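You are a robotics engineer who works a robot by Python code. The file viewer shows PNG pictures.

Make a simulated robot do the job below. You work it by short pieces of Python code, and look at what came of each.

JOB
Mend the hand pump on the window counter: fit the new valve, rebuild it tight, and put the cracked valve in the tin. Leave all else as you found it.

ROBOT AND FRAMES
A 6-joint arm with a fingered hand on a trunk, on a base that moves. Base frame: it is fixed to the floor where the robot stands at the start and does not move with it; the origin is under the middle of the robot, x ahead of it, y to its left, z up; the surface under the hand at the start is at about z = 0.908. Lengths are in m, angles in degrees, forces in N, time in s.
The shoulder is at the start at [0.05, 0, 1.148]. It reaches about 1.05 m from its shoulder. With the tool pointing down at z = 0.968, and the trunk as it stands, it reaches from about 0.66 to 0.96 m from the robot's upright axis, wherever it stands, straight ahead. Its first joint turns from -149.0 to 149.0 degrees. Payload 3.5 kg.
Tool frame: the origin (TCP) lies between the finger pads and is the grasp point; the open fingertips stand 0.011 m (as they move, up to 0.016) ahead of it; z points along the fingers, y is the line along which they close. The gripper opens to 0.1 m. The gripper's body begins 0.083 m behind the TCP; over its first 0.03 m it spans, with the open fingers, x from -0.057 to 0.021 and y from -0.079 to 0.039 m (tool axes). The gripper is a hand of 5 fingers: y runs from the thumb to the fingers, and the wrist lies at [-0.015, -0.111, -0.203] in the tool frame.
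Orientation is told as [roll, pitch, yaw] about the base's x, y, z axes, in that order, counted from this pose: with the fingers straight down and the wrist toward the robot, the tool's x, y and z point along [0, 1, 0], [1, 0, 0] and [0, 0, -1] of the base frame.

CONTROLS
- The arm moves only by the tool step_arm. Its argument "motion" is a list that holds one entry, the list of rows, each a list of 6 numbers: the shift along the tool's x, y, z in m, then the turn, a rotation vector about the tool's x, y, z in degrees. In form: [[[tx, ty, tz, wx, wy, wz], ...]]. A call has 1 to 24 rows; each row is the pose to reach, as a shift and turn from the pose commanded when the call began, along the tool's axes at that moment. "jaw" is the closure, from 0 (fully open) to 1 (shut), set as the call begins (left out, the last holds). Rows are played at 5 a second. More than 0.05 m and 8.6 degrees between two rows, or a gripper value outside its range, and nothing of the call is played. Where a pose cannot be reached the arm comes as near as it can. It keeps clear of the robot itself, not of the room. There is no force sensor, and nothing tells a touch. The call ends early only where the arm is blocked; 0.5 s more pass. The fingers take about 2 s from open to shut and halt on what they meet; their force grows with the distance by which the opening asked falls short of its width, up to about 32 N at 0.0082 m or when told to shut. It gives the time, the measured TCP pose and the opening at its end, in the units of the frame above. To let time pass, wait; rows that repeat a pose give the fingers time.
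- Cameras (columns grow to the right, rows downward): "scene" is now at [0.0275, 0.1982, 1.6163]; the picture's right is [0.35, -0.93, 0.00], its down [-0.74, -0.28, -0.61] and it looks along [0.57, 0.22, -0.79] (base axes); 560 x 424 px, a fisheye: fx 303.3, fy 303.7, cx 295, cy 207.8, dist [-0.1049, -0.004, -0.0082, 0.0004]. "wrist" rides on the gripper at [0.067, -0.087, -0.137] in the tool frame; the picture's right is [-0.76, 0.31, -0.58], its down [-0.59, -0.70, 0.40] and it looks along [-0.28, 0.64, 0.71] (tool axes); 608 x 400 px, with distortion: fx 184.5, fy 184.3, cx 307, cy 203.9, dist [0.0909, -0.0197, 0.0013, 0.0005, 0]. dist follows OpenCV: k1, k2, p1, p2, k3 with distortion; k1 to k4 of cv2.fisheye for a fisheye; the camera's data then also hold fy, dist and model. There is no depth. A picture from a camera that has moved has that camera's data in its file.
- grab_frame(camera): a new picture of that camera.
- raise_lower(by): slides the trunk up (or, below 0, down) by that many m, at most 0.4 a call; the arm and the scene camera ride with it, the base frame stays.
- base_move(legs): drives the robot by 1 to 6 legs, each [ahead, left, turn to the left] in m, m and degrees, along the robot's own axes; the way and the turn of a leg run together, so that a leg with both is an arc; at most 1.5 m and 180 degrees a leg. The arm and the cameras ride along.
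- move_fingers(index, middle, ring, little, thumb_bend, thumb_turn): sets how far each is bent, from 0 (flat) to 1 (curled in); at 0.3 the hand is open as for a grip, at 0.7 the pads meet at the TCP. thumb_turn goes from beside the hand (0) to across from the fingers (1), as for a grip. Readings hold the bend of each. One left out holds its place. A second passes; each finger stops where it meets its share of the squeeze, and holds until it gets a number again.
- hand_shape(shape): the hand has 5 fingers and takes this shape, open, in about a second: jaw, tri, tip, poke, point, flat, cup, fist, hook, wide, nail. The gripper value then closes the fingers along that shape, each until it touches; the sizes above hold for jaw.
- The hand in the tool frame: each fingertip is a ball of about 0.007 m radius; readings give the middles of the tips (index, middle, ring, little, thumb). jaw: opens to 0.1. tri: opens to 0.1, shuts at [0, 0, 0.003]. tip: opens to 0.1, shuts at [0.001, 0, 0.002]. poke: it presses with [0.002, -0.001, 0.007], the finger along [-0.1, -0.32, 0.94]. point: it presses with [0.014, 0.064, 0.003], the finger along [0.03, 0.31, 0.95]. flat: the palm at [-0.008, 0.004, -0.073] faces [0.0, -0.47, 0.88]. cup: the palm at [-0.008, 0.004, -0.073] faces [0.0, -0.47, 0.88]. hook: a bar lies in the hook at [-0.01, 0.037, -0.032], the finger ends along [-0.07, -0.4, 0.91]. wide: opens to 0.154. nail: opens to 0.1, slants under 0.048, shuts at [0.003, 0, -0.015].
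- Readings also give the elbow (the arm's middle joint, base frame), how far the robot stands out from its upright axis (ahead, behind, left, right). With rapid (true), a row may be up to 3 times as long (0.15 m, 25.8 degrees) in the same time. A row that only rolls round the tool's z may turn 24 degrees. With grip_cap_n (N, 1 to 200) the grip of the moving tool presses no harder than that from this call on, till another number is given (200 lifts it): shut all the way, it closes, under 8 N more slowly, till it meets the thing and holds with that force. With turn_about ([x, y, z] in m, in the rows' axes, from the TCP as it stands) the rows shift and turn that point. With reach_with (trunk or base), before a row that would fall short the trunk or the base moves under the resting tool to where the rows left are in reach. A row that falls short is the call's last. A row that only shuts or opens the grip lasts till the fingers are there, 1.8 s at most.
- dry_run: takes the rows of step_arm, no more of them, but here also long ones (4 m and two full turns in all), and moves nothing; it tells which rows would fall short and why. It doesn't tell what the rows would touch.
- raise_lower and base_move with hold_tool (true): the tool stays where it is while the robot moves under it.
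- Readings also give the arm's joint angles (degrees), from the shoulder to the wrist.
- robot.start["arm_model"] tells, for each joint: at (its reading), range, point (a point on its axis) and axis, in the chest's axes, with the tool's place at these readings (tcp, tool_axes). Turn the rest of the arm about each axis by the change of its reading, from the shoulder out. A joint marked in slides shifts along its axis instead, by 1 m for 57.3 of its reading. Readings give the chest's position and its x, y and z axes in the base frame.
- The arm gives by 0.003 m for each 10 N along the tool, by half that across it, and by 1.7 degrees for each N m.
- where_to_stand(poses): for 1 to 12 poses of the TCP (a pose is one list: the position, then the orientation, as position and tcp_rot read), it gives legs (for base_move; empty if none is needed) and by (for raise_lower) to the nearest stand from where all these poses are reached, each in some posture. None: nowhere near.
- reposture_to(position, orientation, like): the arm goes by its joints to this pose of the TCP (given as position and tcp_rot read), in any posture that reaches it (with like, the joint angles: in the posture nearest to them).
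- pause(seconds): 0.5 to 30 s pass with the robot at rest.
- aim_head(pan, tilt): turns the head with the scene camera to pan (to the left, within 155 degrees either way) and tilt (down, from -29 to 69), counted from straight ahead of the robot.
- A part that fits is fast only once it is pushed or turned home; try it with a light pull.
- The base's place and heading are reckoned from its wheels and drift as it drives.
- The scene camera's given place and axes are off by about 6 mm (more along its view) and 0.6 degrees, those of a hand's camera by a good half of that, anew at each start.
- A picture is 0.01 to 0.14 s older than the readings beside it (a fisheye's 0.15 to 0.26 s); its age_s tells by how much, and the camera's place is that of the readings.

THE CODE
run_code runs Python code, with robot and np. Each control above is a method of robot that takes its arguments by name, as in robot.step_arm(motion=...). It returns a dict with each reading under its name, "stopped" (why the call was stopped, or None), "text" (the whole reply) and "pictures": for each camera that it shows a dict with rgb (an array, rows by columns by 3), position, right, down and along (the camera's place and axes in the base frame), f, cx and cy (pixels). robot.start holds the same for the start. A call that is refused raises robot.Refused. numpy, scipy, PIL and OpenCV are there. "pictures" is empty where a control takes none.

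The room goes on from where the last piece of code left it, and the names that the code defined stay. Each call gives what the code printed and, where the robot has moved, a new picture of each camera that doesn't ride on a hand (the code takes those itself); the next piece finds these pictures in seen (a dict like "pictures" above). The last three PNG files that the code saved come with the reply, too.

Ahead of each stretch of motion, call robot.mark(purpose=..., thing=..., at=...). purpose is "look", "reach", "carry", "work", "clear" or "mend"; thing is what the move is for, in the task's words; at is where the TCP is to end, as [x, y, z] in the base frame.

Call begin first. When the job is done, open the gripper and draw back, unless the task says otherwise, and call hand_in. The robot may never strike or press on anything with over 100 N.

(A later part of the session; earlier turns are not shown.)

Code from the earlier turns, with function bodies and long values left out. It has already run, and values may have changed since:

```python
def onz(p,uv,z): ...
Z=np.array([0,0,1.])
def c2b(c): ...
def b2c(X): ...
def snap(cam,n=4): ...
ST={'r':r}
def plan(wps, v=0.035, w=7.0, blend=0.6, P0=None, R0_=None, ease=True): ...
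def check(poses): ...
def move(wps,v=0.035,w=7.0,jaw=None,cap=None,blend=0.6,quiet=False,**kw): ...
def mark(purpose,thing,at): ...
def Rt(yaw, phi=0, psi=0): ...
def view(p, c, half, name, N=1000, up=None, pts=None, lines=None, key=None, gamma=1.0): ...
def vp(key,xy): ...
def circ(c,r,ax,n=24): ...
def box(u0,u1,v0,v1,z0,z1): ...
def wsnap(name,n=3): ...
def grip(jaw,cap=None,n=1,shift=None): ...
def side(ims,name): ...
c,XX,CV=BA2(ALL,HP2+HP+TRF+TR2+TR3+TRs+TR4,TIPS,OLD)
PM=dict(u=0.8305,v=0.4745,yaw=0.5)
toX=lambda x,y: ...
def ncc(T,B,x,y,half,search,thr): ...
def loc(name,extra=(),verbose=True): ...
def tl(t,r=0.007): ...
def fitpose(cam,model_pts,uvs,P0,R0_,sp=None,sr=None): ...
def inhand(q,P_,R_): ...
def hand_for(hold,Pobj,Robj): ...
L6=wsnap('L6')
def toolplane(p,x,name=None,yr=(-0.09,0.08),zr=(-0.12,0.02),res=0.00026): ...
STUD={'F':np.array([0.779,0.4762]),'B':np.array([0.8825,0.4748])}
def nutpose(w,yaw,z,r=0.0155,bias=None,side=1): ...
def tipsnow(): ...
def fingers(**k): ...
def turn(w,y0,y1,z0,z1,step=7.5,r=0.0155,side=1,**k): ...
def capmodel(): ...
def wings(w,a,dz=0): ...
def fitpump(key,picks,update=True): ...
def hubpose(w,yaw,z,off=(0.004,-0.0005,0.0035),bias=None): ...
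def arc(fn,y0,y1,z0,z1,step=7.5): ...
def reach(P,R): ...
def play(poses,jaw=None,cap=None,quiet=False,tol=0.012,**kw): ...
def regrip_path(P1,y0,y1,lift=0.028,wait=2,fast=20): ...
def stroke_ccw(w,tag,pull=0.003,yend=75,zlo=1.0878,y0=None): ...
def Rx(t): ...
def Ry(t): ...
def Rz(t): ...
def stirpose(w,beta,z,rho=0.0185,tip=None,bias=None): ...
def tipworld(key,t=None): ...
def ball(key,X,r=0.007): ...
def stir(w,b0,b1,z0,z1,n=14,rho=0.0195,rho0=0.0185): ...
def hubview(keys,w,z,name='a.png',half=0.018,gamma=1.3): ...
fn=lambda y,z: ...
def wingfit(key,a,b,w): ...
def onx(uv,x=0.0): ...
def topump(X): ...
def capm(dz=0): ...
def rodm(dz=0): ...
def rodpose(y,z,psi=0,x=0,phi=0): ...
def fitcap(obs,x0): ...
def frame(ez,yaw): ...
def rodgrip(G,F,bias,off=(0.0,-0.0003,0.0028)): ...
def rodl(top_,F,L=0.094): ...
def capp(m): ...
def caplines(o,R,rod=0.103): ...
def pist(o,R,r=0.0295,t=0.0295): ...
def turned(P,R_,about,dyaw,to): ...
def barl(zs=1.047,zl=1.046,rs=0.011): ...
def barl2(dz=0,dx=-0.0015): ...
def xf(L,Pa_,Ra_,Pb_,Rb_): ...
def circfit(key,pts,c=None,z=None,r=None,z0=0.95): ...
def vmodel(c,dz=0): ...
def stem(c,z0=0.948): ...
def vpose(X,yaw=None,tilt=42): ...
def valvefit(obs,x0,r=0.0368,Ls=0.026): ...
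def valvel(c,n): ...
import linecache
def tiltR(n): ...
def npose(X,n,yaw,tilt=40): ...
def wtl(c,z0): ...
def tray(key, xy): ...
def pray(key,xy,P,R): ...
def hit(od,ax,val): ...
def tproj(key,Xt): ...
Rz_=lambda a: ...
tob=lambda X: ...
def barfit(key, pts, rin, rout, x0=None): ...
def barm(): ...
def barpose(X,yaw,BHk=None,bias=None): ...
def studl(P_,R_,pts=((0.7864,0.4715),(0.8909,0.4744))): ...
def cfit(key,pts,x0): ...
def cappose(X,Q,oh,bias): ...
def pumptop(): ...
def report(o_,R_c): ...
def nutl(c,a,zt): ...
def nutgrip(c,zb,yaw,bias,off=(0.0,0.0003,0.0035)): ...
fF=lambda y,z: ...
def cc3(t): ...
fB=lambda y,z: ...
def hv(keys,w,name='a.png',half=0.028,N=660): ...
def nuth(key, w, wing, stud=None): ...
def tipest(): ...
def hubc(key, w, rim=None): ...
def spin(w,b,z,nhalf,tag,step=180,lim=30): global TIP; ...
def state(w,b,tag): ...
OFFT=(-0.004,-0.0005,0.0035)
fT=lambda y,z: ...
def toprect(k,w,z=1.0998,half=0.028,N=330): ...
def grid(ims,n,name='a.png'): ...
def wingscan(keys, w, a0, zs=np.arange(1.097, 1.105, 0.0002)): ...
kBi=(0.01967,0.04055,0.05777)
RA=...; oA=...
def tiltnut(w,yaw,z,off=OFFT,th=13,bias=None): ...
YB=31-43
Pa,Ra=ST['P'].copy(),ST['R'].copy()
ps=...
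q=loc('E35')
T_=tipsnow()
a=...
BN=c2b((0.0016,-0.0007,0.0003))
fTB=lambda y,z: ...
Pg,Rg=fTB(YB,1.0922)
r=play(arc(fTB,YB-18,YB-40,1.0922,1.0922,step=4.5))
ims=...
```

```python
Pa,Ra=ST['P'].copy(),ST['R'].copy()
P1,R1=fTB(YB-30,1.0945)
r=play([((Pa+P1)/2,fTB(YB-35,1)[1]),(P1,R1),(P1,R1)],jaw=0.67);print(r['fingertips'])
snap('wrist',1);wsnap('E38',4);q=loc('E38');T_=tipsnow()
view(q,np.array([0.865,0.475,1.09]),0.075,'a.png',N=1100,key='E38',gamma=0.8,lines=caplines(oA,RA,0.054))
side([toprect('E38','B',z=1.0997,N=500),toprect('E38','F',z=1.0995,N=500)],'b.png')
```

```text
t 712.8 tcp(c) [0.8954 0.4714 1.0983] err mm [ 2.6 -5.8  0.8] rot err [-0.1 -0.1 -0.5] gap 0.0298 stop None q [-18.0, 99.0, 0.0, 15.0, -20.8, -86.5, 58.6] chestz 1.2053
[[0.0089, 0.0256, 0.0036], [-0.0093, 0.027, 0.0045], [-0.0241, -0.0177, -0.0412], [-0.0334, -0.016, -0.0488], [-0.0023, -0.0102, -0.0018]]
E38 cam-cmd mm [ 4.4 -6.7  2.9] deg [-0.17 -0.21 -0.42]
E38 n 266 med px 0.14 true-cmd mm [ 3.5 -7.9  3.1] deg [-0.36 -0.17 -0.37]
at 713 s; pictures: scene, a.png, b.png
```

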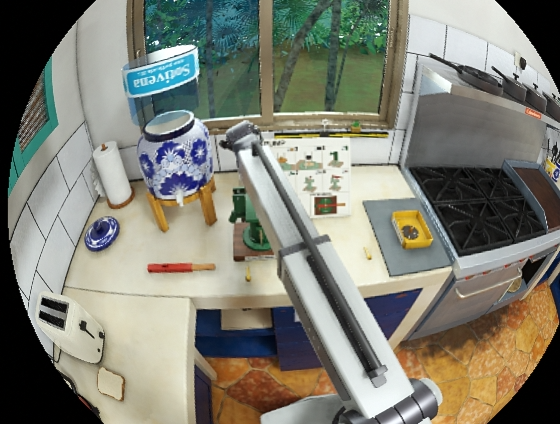

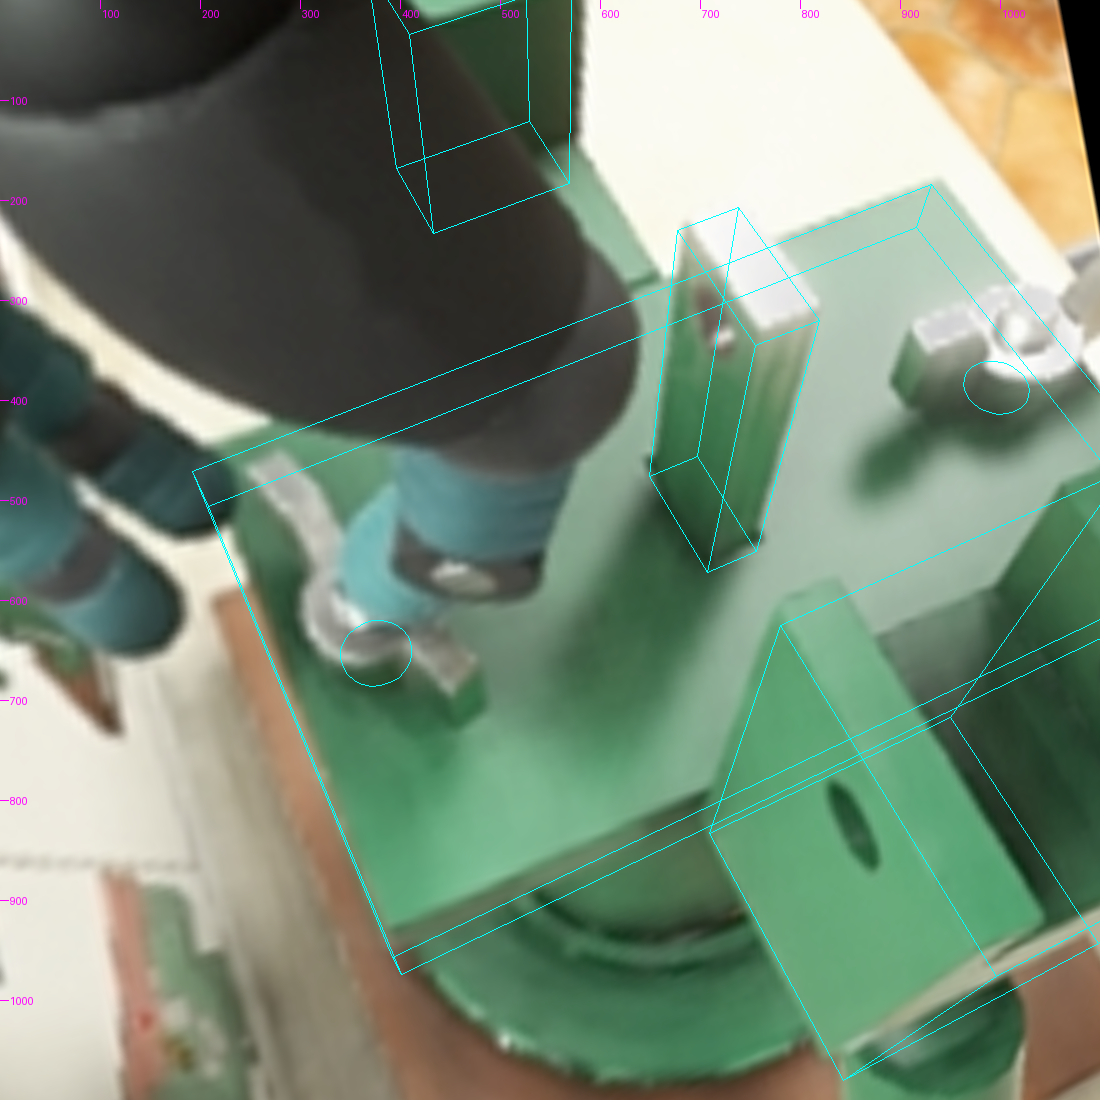

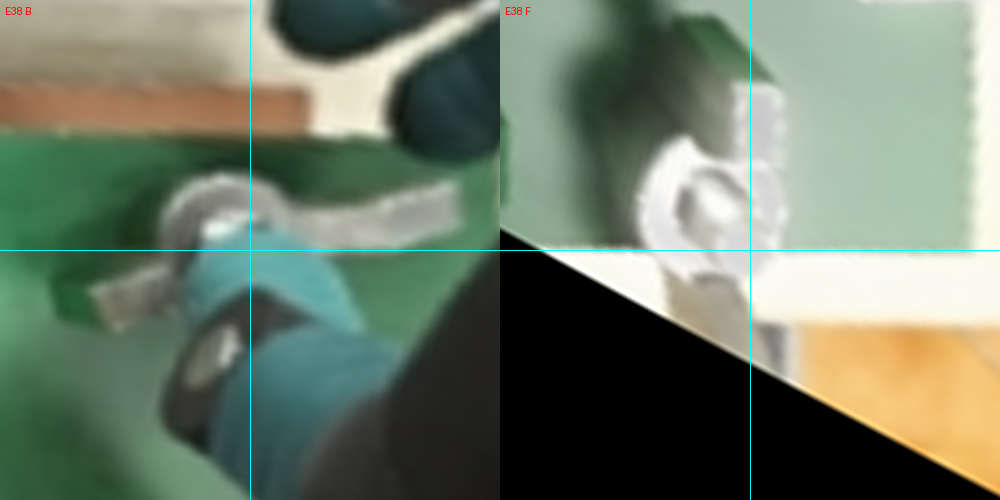

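```python
Pa,Ra=ST['P'].copy(),ST['R'].copy()
mark('mend','back wing nut: free the caught thumb',Pa+Z*0.028)
r=play([(Pa+c2b(d),Ra) for d in ((0.001,-0.003,0.006),(0.001,-0.004,0.014),(0,-0.003,0.022),(0,-0.002,0.027))]);print(r['fingertips'],r['bend'])
snap('wrist',1);wsnap('E39',4);q=loc('E39');T_=tipsnow()
view(q,np.array([0.855,0.475,1.09]),0.085,'a.png',N=1200,key='E39',gamma=0.8)
side([toprect('E39','B',z=1.0997,N=500),toprect('E39','F',z=1.0995,N=500)],'b.png')
```

```text
t 714.1 tcp(c) [0.8934 0.4765 1.1245] err mm [0.6 1.3 0. ] rot err [-0.2 -0.1 -0.3] gap 0.0311 stop None q [-18.2, 101.0, 0.0, 15.2, -20.7, -88.3, 57.9] chestz 1.2061
[[0.0089, 0.0233, 0.0033], [-0.0084, 0.0227, 0.0041], [-0.0241, -0.0177, -0.0412], [-0.0334, -0.016, -0.0488], [0.0003, -0.0251, 0.0038]] [0.56, 0.57, 0.94, 0.96, 0.57, 1.0]
E39 cam-cmd mm [ 1.1  0.3 -0.6] deg [-0.26 -0.17 -0.09]
E39 n 288 med px 0.15 true-cmd mm [ 0.8 -0.4  0.5] deg [-0.29 -0.11 -0.15]
at 714 s; pictures: scene, a.png, b.png
```

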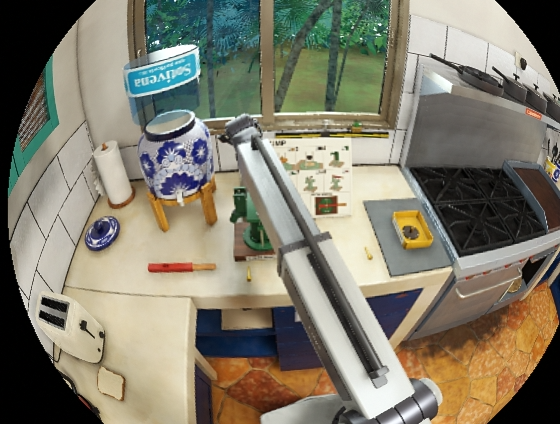

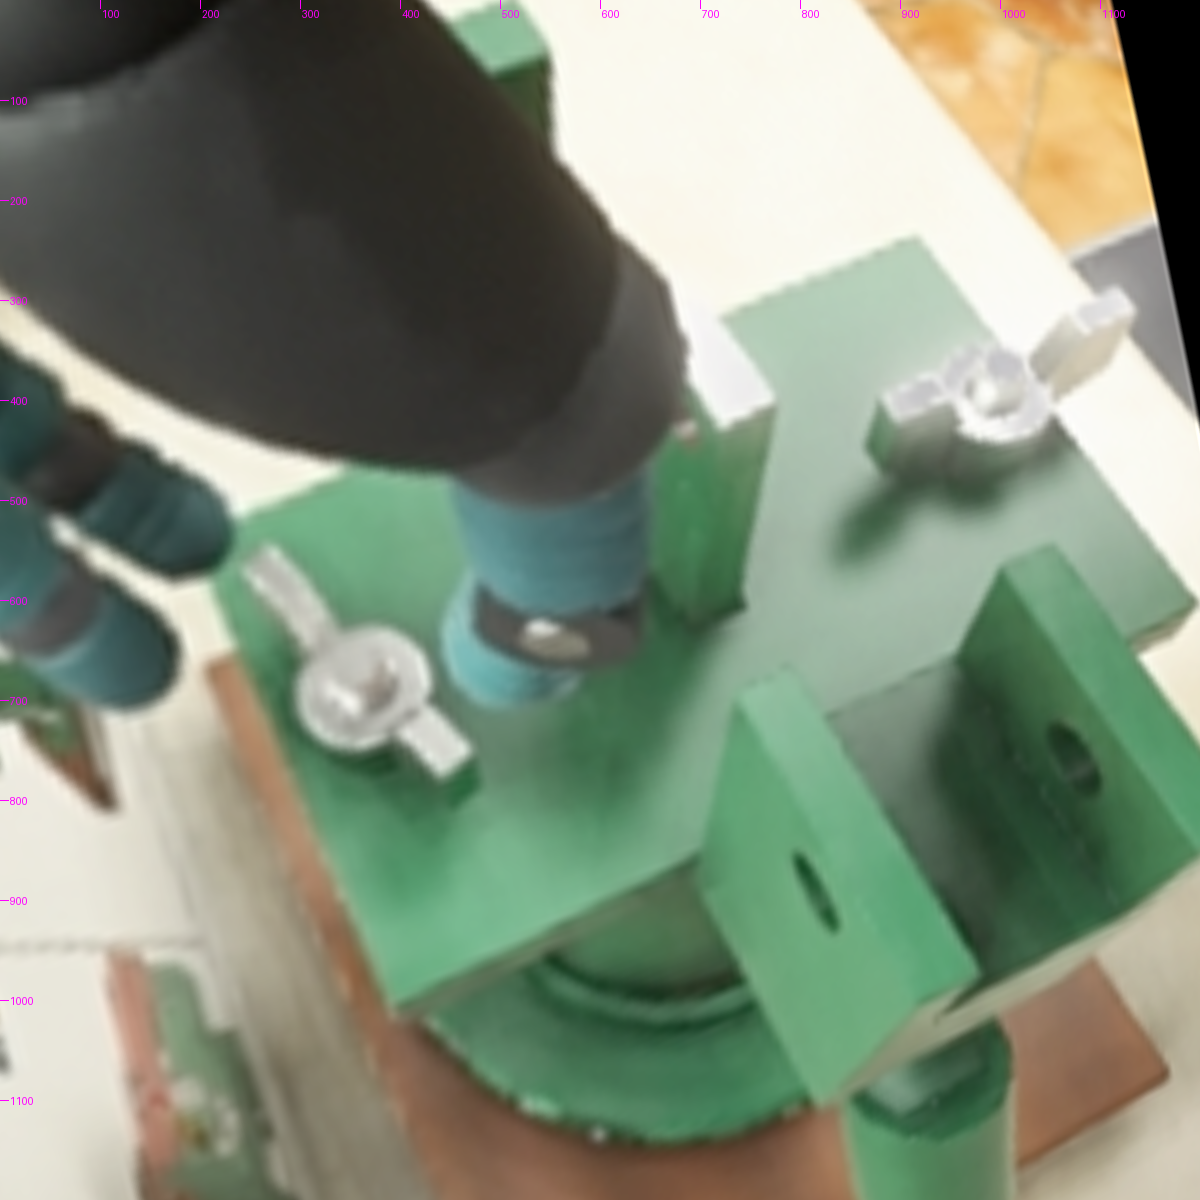

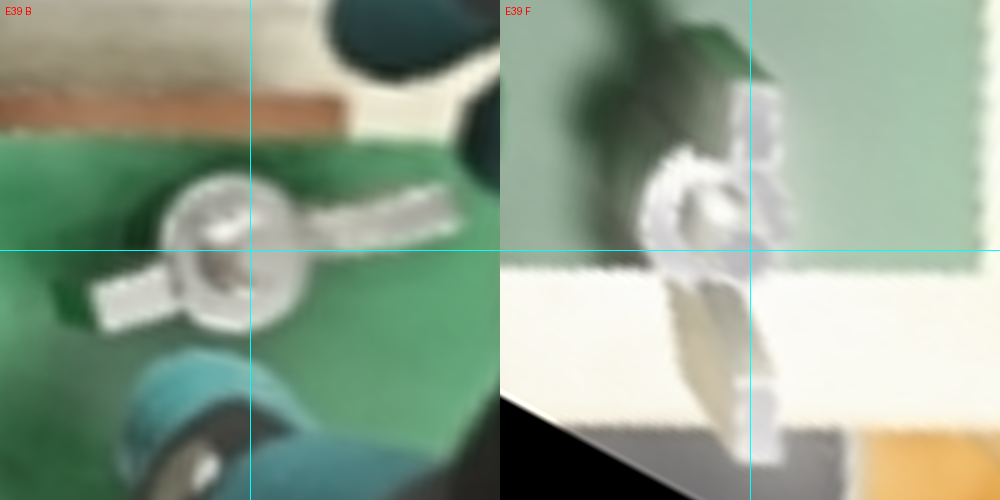

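```python
oA,RA=fitcap([('E39',n,xy) for n,xy in [('FR',(915,234)),('FL',(1197,600)),('BL',(396,1008)),('kFi',(1052,543)),(kBi,(738,688)),('kBo',(822,1100)),('pFi',(550,53))]],[0.84,0.473,1.078,0,0,0])
wb=[b2c(onz(*vp('E39',xy),1.0997)) for xy in ((277,582),(438,740))];wf=[b2c(onz(*vp('E39',xy),1.0995)) for xy in ((915,396),(1100,310))]
STUD['B']=((wb[0]+wb[1])/2)[:2];STUD['F']=((wf[0]+wf[1])/2)[:2];d=wb[1]-wb[0];aB=np.degrees(np.arctan2(-d[0],d[1]));print(STUD,aB,np.linalg.norm(d)/2)
BN=c2b((0.001,-0.0005,0.0004))
YB=aB-43
fTB=lambda y,z: tiltnut('B',y,z,th=7)
Pg,Rg=fTB(YB,1.0892)
mark('reach','back wing nut, to tighten it',Pg)
r=move([(Pg+Z*0.02,Rg,0.006),(Pg,Rg,0.009)],w=5,jaw=0.69)
snap('wrist',1);wsnap('E40',3);q=loc('E40');T_=tipsnow();print([tipworld('E40',t) for t in T_[[0,1,4]]])
view(q,np.r_[STUD['B'],1.1]-[0.015,-0.005,0],0.06,'a.png',N=900,key='E40',gamma=0.8,lines=[ball('E40',tipworld('E40',t)) for t in T_[[0,1,4]]]+nutl(STUD['B'],aB,1.0897))
```

```text
o [0.8402 0.4726 1.0814] pump [ 0.0001 -0.0008  1.0814] rpy [-0.6  2.  -2.3] res [0.8, 2.4, -2.6, 1.0, 1.0, -3.2, -2.8, -5.1, -2.7, -7.3, 4.6, 10.6, 2.0, 0.3]
{'F': array([0.7852, 0.4709]), 'B': array([0.8898, 0.4721])} 17.608834090919068 0.016145848016872015
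t 716.1 tcp(c) [0.8914 0.4768 1.0924] err mm [-0.   0.9  0.2] rot err [ 0.2 -0.2 -0.1] gap 0.0293 stop None q [-18.3, 98.3, 0.0, 13.1, -20.4, -76.1, 44.2] chestz 1.2061
E40 cam-cmd mm [2.8 1.3 1.4] deg [ 0.18 -0.32 -0.05]
E40 n 204 med px 0.13 true-cmd mm [1.6 0.4 1.1] deg [ 0.14 -0.25 -0.08]
[array([0.9166, 0.4755, 1.0873]), array([0.9092, 0.4589, 1.0871]), array([0.8708, 0.4867, 1.0931])]
at 716 s; pictures: scene, a.png
```

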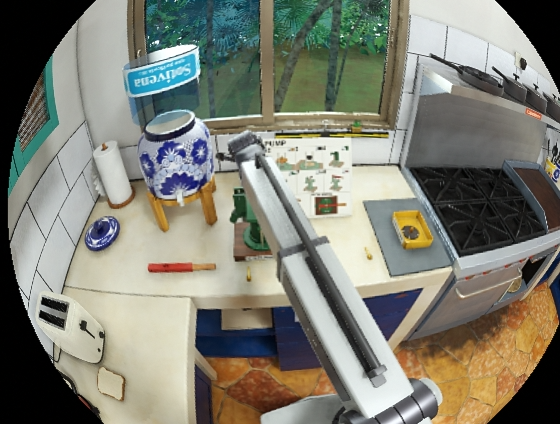

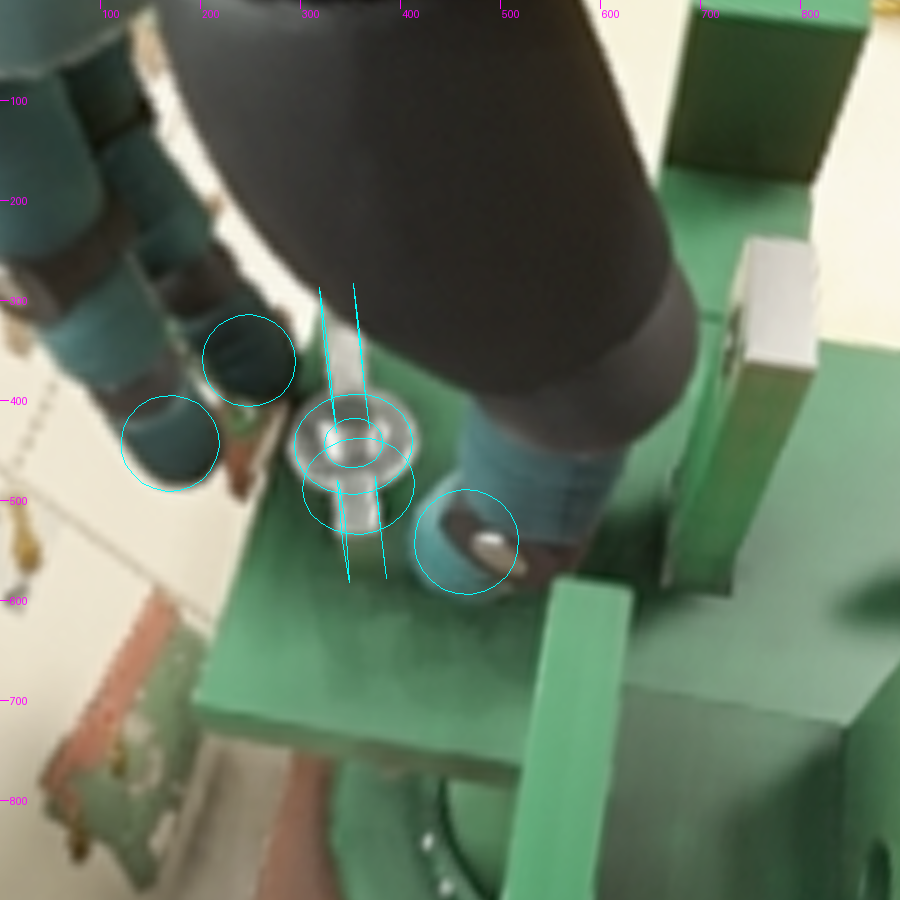

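```python
BN=c2b((0.0015,0.0002,0.001))
mark('work','tighten the back wing nut',fTB(YB-30,1.0888)[0])
r=play([fTB(YB,1.0888)],jaw=1.0,cap=200,quiet=True);print(r['fingertips'])
r=play(arc(fTB,YB,YB-14,1.0888,1.0888,step=3));print(r['fingertips'])
wsnap('E41',3);loc('E41')
ims=[view(CV[k],np.r_[STUD['B'],1.095]-[0.008,0,0],0.05,None,N=680,key=k,gamma=0.8,lines=nutl(STUD['B'],aB,1.0897)) for k in ('E41',)]+[toprect('E41','B',z=1.0995,N=680)];side(ims,'a.png')
```

```text
[[0.0095, 0.0109, 0.003], [-0.0089, 0.0199, 0.0041], [-0.0241, -0.0177, -0.0412], [-0.0334, -0.016, -0.0488], [0.0003, -0.016, 0.0037]]
t 719.0 tcp(c) [0.8894 0.4778 1.0908] err mm [-2.2  3.4 -0.4] rot err [ 0.3 -0.1  0.1] gap 0.004 stop None q [-19.6, 98.1, 0.0, 13.9, -25.0, -81.8, 58.2] chestz 1.2056
[[0.0074, 0.0005, -0.0002], [-0.0078, 0.0143, 0.002], [-0.023, -0.0196, -0.0544], [-0.0324, -0.0173, -0.0621], [-0.0013, -0.0072, 0.0009]]
E41 cam-cmd mm [1.2 4.2 1. ] deg [ 0.23 -0.22  0.22]
E41 n 263 med px 0.13 true-cmd mm [-0.   3.   1.2] deg [ 0.15 -0.18  0.09]
at 719 s; pictures: scene, a.png
```

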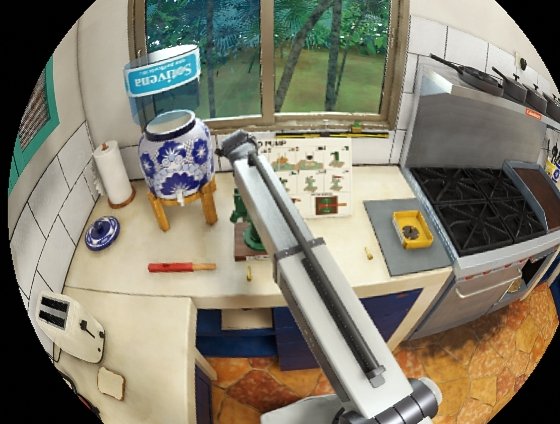

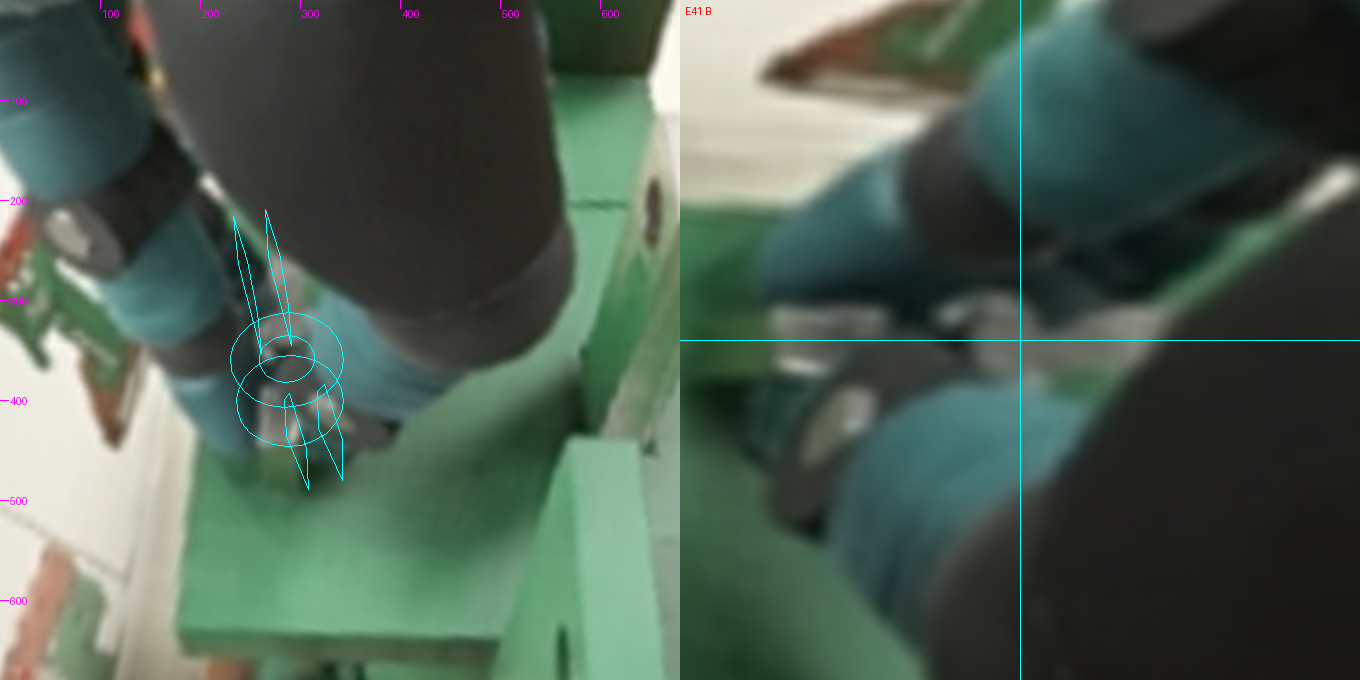

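```python
r=play(arc(fTB,YB-14,YB-32,1.0888,1.0888,step=3.5));print(r['fingertips'])
wsnap('E42',3);loc('E42')
ims=[view(CV[k],np.r_[STUD['B'],1.095]-[0.008,0,0],0.05,None,N=680,key=k,gamma=0.8,lines=nutl(STUD['B'],0,1.0897)) for k in ('E42',)]+[toprect('E42','B',z=1.0995,N=680)];side(ims,'a.png')
```

```text
t 721.3 tcp(c) [0.8922 0.4786 1.093 ] err mm [0.1 5.3 1.8] rot err [ 0.1 -0.   0.5] gap 0.0092 stop None q [-20.7, 97.9, 0.0, 15.2, -28.8, -90.1, 74.9] chestz 1.2057
[[0.0066, -0.0003, -0.0012], [-0.0073, 0.015, 0.0018], [-0.023, -0.0192, -0.0555], [-0.0317, -0.0171, -0.0629], [-0.004, -0.007, 0.0002]]
E42 cam-cmd mm [1.1 5.8 2.7] deg [ 0.19 -0.22  0.64]
E42 n 336 med px 0.13 true-cmd mm [1.1 4.6 1.4] deg [ 0.07 -0.16  0.53]
at 721 s; pictures: scene, a.png
```

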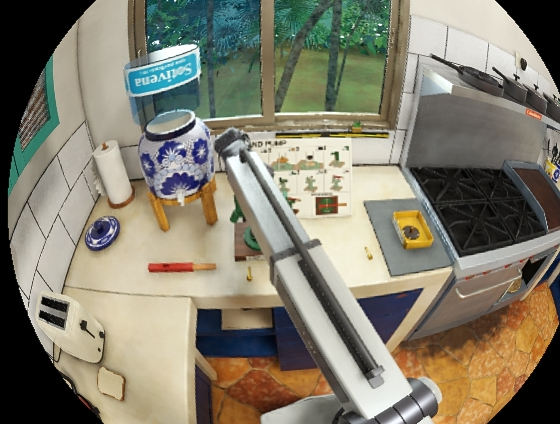

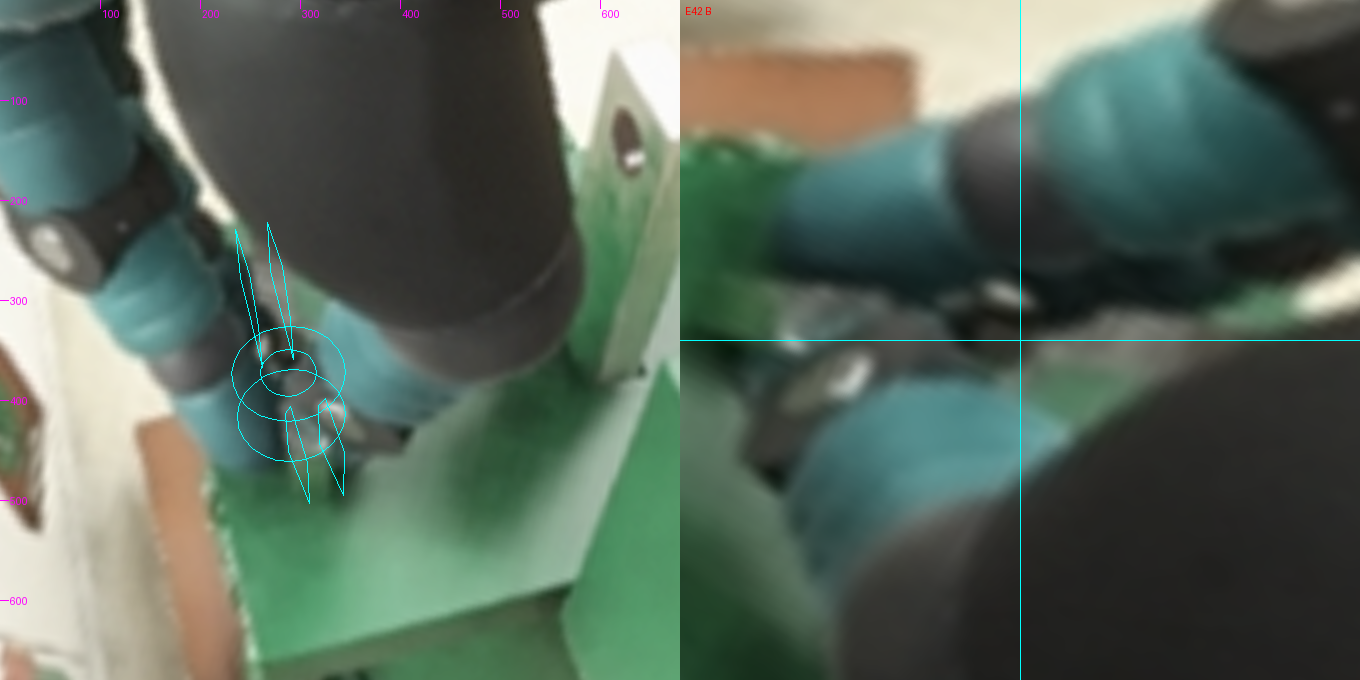

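```python
Pa=ST['P'].copy()
mark('clear','back wing nut',Pa+Z*0.06)
P1,R1=fTB(YB-22,1.0895)
r=play([fTB(YB-27,1.089),(P1,R1),(P1,R1),(P1+Z*0.004,R1)],jaw=0.69,quiet=True);print(r['fingertips'])
r=move([(P1+Z*0.034,R1,0.012)]);print(r['fingertips'])
snap('wrist',1);wsnap('E43',4);q=loc('E43')
view(q,np.array([0.85,0.475,1.09]),0.09,'a.png',N=1200,key='E43',gamma=0.8)
side([toprect('E43','B',z=1.0995,N=500),toprect('E43','F',z=1.0992,N=500)],'b.png')
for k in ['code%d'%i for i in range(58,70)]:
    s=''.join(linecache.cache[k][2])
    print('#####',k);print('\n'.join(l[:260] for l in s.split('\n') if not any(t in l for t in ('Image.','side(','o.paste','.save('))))
```

```text
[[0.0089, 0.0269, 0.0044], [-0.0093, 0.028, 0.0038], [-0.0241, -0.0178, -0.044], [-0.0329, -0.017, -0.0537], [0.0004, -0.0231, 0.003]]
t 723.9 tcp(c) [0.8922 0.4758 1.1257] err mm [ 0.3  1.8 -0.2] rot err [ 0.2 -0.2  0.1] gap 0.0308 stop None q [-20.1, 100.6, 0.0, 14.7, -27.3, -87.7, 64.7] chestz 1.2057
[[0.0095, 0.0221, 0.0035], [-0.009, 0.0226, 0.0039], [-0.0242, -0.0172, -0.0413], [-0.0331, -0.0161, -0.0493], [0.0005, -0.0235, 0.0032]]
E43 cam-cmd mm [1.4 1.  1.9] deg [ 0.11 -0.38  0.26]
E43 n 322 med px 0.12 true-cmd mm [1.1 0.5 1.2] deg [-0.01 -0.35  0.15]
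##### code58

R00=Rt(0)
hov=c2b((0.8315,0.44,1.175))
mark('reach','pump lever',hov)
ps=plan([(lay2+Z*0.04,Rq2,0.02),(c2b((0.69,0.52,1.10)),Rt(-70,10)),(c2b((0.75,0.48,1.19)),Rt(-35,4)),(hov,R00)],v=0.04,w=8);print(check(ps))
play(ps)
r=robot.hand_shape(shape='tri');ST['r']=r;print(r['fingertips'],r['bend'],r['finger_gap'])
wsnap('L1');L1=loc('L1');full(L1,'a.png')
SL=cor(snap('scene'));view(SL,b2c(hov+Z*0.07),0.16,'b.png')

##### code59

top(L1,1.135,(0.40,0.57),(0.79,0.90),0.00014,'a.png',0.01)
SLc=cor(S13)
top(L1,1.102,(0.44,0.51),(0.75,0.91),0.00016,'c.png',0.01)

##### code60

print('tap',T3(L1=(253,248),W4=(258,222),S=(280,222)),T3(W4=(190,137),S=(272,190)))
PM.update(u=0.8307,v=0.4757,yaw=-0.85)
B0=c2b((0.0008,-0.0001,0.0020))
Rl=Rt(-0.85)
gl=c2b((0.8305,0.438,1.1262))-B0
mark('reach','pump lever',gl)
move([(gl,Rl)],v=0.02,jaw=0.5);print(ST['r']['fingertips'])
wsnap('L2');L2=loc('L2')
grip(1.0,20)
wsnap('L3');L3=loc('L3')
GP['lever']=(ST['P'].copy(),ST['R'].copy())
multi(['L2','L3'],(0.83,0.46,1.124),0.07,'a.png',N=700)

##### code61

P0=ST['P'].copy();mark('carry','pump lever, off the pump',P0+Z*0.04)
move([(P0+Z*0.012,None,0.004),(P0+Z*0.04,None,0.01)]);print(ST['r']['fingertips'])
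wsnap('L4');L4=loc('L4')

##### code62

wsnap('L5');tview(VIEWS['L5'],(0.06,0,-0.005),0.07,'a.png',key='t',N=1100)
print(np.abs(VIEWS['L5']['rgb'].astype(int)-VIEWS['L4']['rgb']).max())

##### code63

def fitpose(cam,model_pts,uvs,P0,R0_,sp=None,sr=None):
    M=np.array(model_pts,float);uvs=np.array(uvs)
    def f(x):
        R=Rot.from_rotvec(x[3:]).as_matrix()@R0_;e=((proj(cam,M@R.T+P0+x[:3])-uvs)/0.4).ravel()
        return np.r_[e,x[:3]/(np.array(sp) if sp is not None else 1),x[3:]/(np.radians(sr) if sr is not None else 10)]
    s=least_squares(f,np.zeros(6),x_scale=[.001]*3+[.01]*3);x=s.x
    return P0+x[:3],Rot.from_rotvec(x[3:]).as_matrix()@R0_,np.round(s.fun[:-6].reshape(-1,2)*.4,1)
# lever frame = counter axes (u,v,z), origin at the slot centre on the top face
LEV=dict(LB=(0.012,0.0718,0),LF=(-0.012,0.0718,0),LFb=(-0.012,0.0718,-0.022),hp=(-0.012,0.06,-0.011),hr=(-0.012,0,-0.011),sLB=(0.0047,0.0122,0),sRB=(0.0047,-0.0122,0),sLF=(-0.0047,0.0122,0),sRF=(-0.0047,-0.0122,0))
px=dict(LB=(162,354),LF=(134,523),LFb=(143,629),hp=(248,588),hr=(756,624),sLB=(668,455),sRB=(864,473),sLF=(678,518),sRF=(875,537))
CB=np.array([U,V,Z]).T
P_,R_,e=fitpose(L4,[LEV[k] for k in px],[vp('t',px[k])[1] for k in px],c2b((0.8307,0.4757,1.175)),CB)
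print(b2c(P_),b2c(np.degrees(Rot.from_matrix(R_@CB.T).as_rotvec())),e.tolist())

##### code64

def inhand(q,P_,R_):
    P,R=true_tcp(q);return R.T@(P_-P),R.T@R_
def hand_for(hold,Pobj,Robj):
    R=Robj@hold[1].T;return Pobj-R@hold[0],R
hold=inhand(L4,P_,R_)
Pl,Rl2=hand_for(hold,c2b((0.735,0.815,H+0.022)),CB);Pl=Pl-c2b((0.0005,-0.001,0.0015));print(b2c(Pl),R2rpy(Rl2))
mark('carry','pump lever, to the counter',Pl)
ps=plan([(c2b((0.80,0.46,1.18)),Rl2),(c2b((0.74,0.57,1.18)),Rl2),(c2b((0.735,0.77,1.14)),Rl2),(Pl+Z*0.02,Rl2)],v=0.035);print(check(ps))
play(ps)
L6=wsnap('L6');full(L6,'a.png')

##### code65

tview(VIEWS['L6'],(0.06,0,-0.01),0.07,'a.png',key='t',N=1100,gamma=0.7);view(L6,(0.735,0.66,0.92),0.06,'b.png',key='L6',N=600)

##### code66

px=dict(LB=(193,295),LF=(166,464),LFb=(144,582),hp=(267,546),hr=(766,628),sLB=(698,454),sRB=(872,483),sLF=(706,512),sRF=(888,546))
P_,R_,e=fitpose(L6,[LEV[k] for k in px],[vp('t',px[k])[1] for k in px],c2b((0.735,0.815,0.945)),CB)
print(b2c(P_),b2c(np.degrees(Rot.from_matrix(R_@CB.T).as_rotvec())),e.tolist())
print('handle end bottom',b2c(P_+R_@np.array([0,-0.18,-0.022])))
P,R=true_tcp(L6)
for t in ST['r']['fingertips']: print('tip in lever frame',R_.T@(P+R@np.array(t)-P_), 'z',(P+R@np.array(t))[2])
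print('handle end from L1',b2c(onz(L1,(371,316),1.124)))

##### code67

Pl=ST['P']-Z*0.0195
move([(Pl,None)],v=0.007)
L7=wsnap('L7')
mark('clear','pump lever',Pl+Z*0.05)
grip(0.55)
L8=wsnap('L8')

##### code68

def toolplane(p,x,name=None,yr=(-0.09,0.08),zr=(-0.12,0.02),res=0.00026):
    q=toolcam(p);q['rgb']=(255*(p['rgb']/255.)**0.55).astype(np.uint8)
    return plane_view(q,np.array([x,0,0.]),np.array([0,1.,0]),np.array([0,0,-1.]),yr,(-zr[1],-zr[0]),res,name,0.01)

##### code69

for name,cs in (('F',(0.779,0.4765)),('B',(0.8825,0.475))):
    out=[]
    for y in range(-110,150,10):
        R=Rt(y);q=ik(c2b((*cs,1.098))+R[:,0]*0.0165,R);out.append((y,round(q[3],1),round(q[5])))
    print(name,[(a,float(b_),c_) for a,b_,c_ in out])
at 724 s; pictures: scene, a.png, b.png
```

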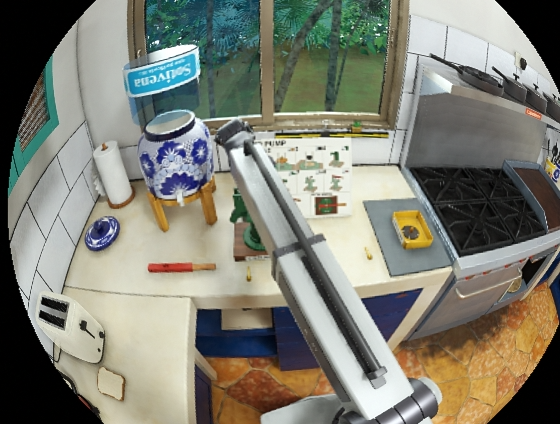

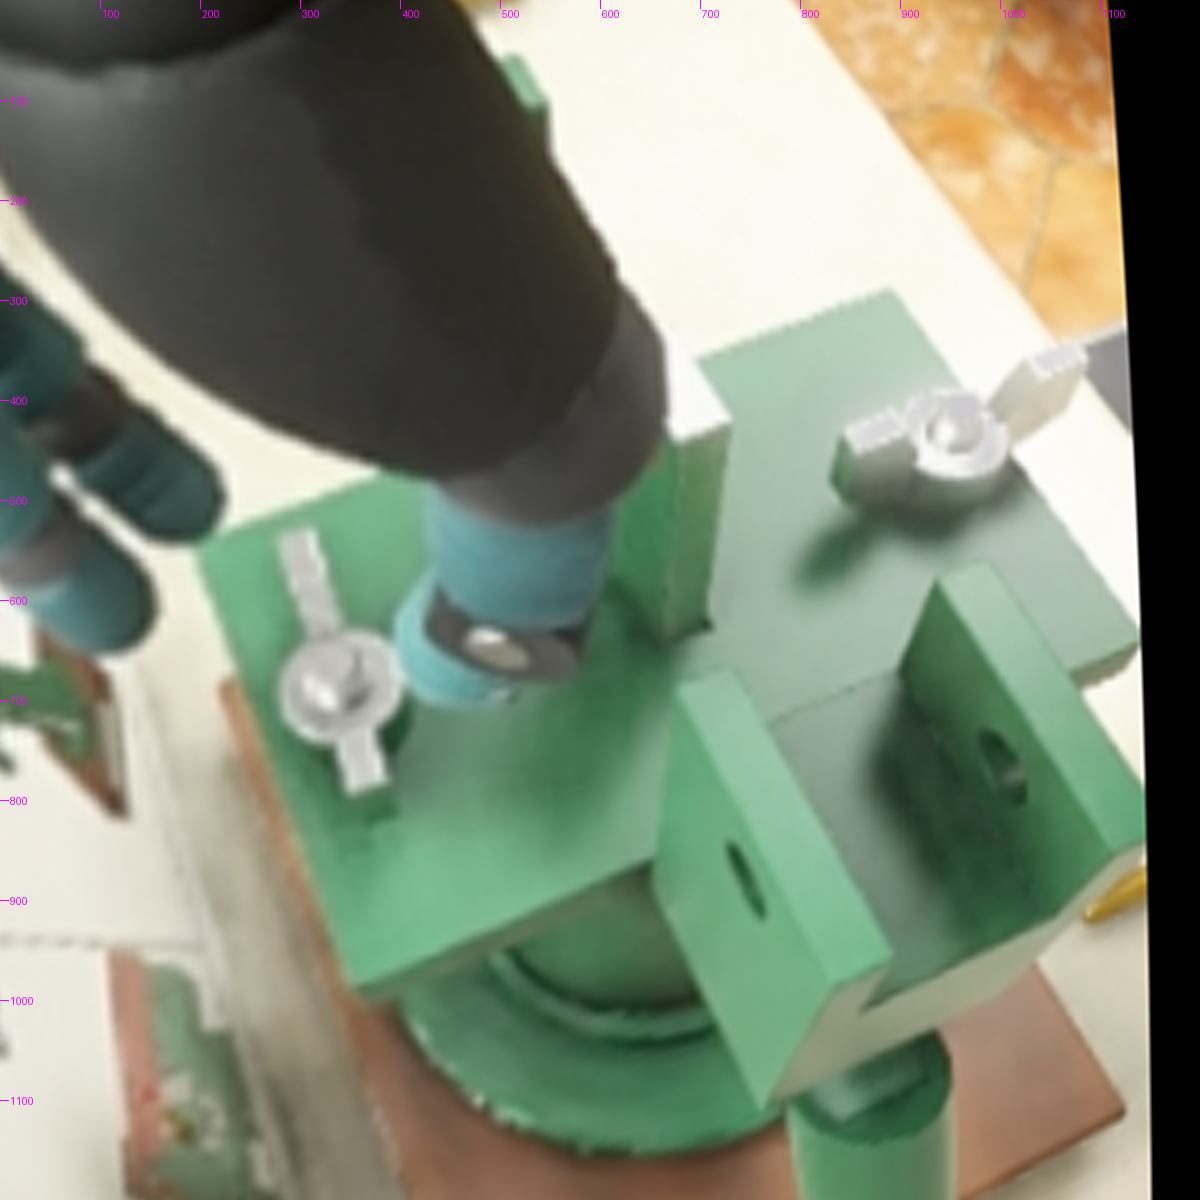

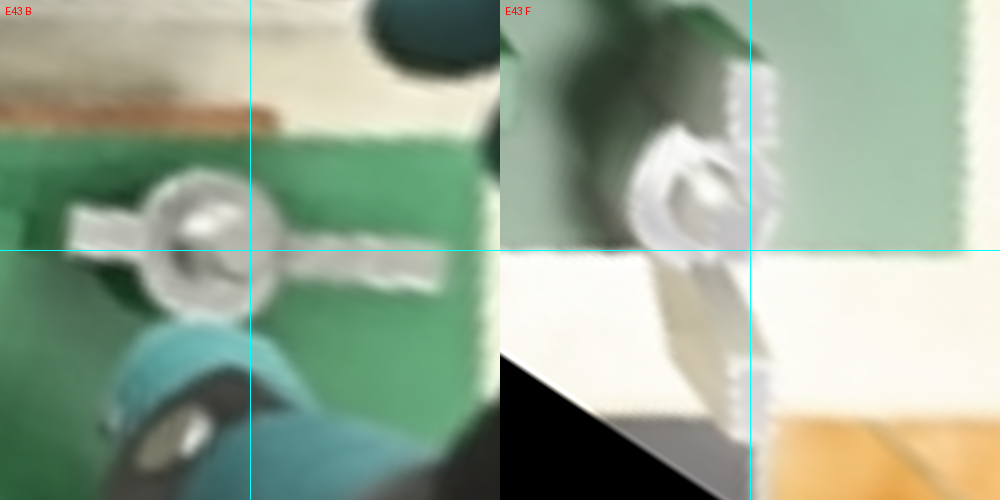

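```python
oA,RA=fitcap([('E43',n,xy) for n,xy in [('FR',(890,290)),('BR',(191,547)),('BL',(359,985)),('kFi',(985,562)),(kBi,(677,685)),('kBo',(837,985)),('kBob',(765,1108)),('pFi',(549,101))]],[0.84,0.473,1.078,0,0,0])
def levm(): return box(-0.012,0.012,-0.108,0.0718,-0.022,0)+box(-0.0047,0.0047,-0.0122,0.0122,-0.0001,0)[:1]+[circ((-0.012,y,-0.011),0.004,(1,0,0)) for y in (0,0.06)]+[circ((0,y,-0.011),0.0095,(0,1,0)) for y in (-0.108,-0.19)]
def place(L,o_,R_c): return [[o_+R_c@np.array(x_) for x_ in l] for l in L]
LO=np.array([0.735,0.815,0.9255]);LR=np.eye(3)
ims=[view(CV[k],np.array([0.735,0.77,0.92]),0.13,None,N=680,key=k+'l',gamma=0.9,lines=place(levm(),LO,LR)) for k in ('B13','B8')];side(ims,'a.png')
view(CV['L6'] if 'L6' in CV else L6,np.array([0.735,0.78,0.94]),0.09,'b.png',N=800,key='tmp')
```

```text
o [0.8377 0.4714 1.0779] pump [-0.0024 -0.002   1.0779] rpy [ 0.1  0.  -0.7] res [0.0, -0.2, 0.3, 0.4, -0.2, -0.3, 0.5, 0.2, -0.4, 0.0, -0.1, -0.1, 0.1, 0.0, -0.3, 0.0]
at 724 s; pictures: a.png, b.png
```

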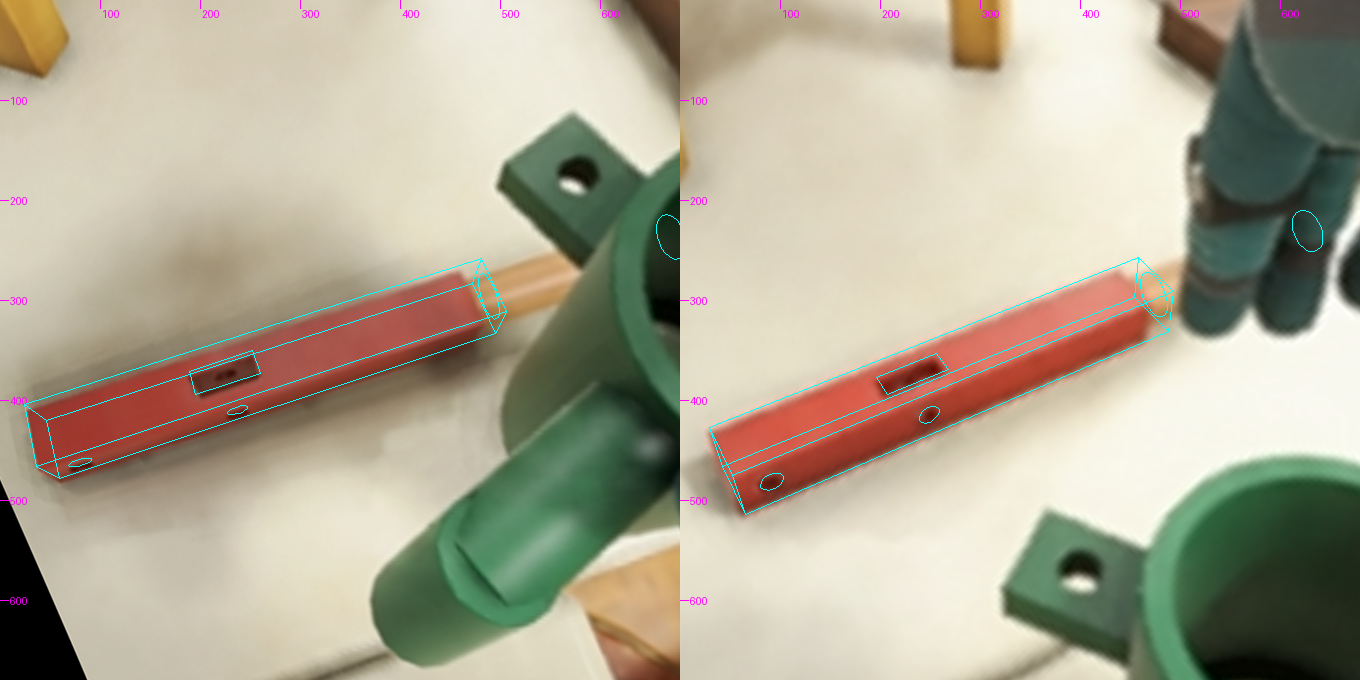

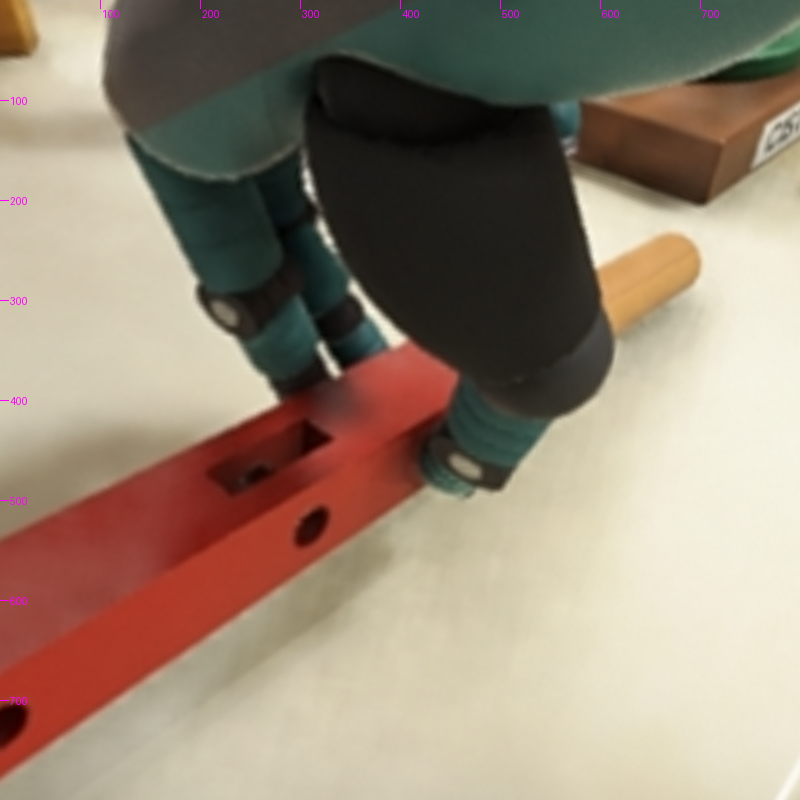

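```python
PM.update(u=float(oA[0]),v=float(oA[1]),yaw=-0.7)
Rl=Rt(0);LO=np.array([0.7345,0.8145,0.9255])
BL_=c2b((0.001,0.0,0.001))
Pg=c2b(LO+[0,-0.053,-0.0095])-Rl@np.array([0,0,0.003])-BL_
mark('reach','pump lever',Pg)
Pa=ST['P'].copy()
w=[(Pa+c2b((-0.005,0.005,0.04)),Rt(-40)@Rx(5),0.02),(c2b((0.78,0.57,1.175)),Rt(-18),0.04),(c2b((0.735,0.70,1.10)),Rt(-3),0.04),(Pg+Z*0.08,Rl,0.04),(Pg+Z*0.028,Rl,0.025)]
ps=plan(w,blend=0.8);print(check(ps));r=play(ps,jaw=0.58,cap=25)
snap('wrist',1);wsnap('F1',4);q=loc('F1');CV.setdefault('F1',q)
view(q,LO+[0,0.0,0.0],0.085,'a.png',N=1300,key='F1',gamma=0.8)
```

```text
rows 17; pan -44..-20 lift 85..105 slide 8.6..14.6 r4 -29..-26 pitch -88..-60 r6 45..63
t 727.9 tcp(c) [0.7353 0.7623 0.9456] err mm [ 1.8  0.8 -0.4] rot err [ 0.1 -0.1  0. ] gap 0.0405 stop None q [-44.2, 85.1, 0.0, 10.8, -28.7, -59.5, 52.6] chestz 1.2052
F1 cam-cmd mm [ 2.1 -1.3  0.5] deg [ 0.04 -0.29  0.11]
F1 n 144 med px 0.12 true-cmd mm [ 2.1 -0.7  0. ] deg [ 0.09 -0.31  0.11]
at 728 s; pictures: scene, a.png
```

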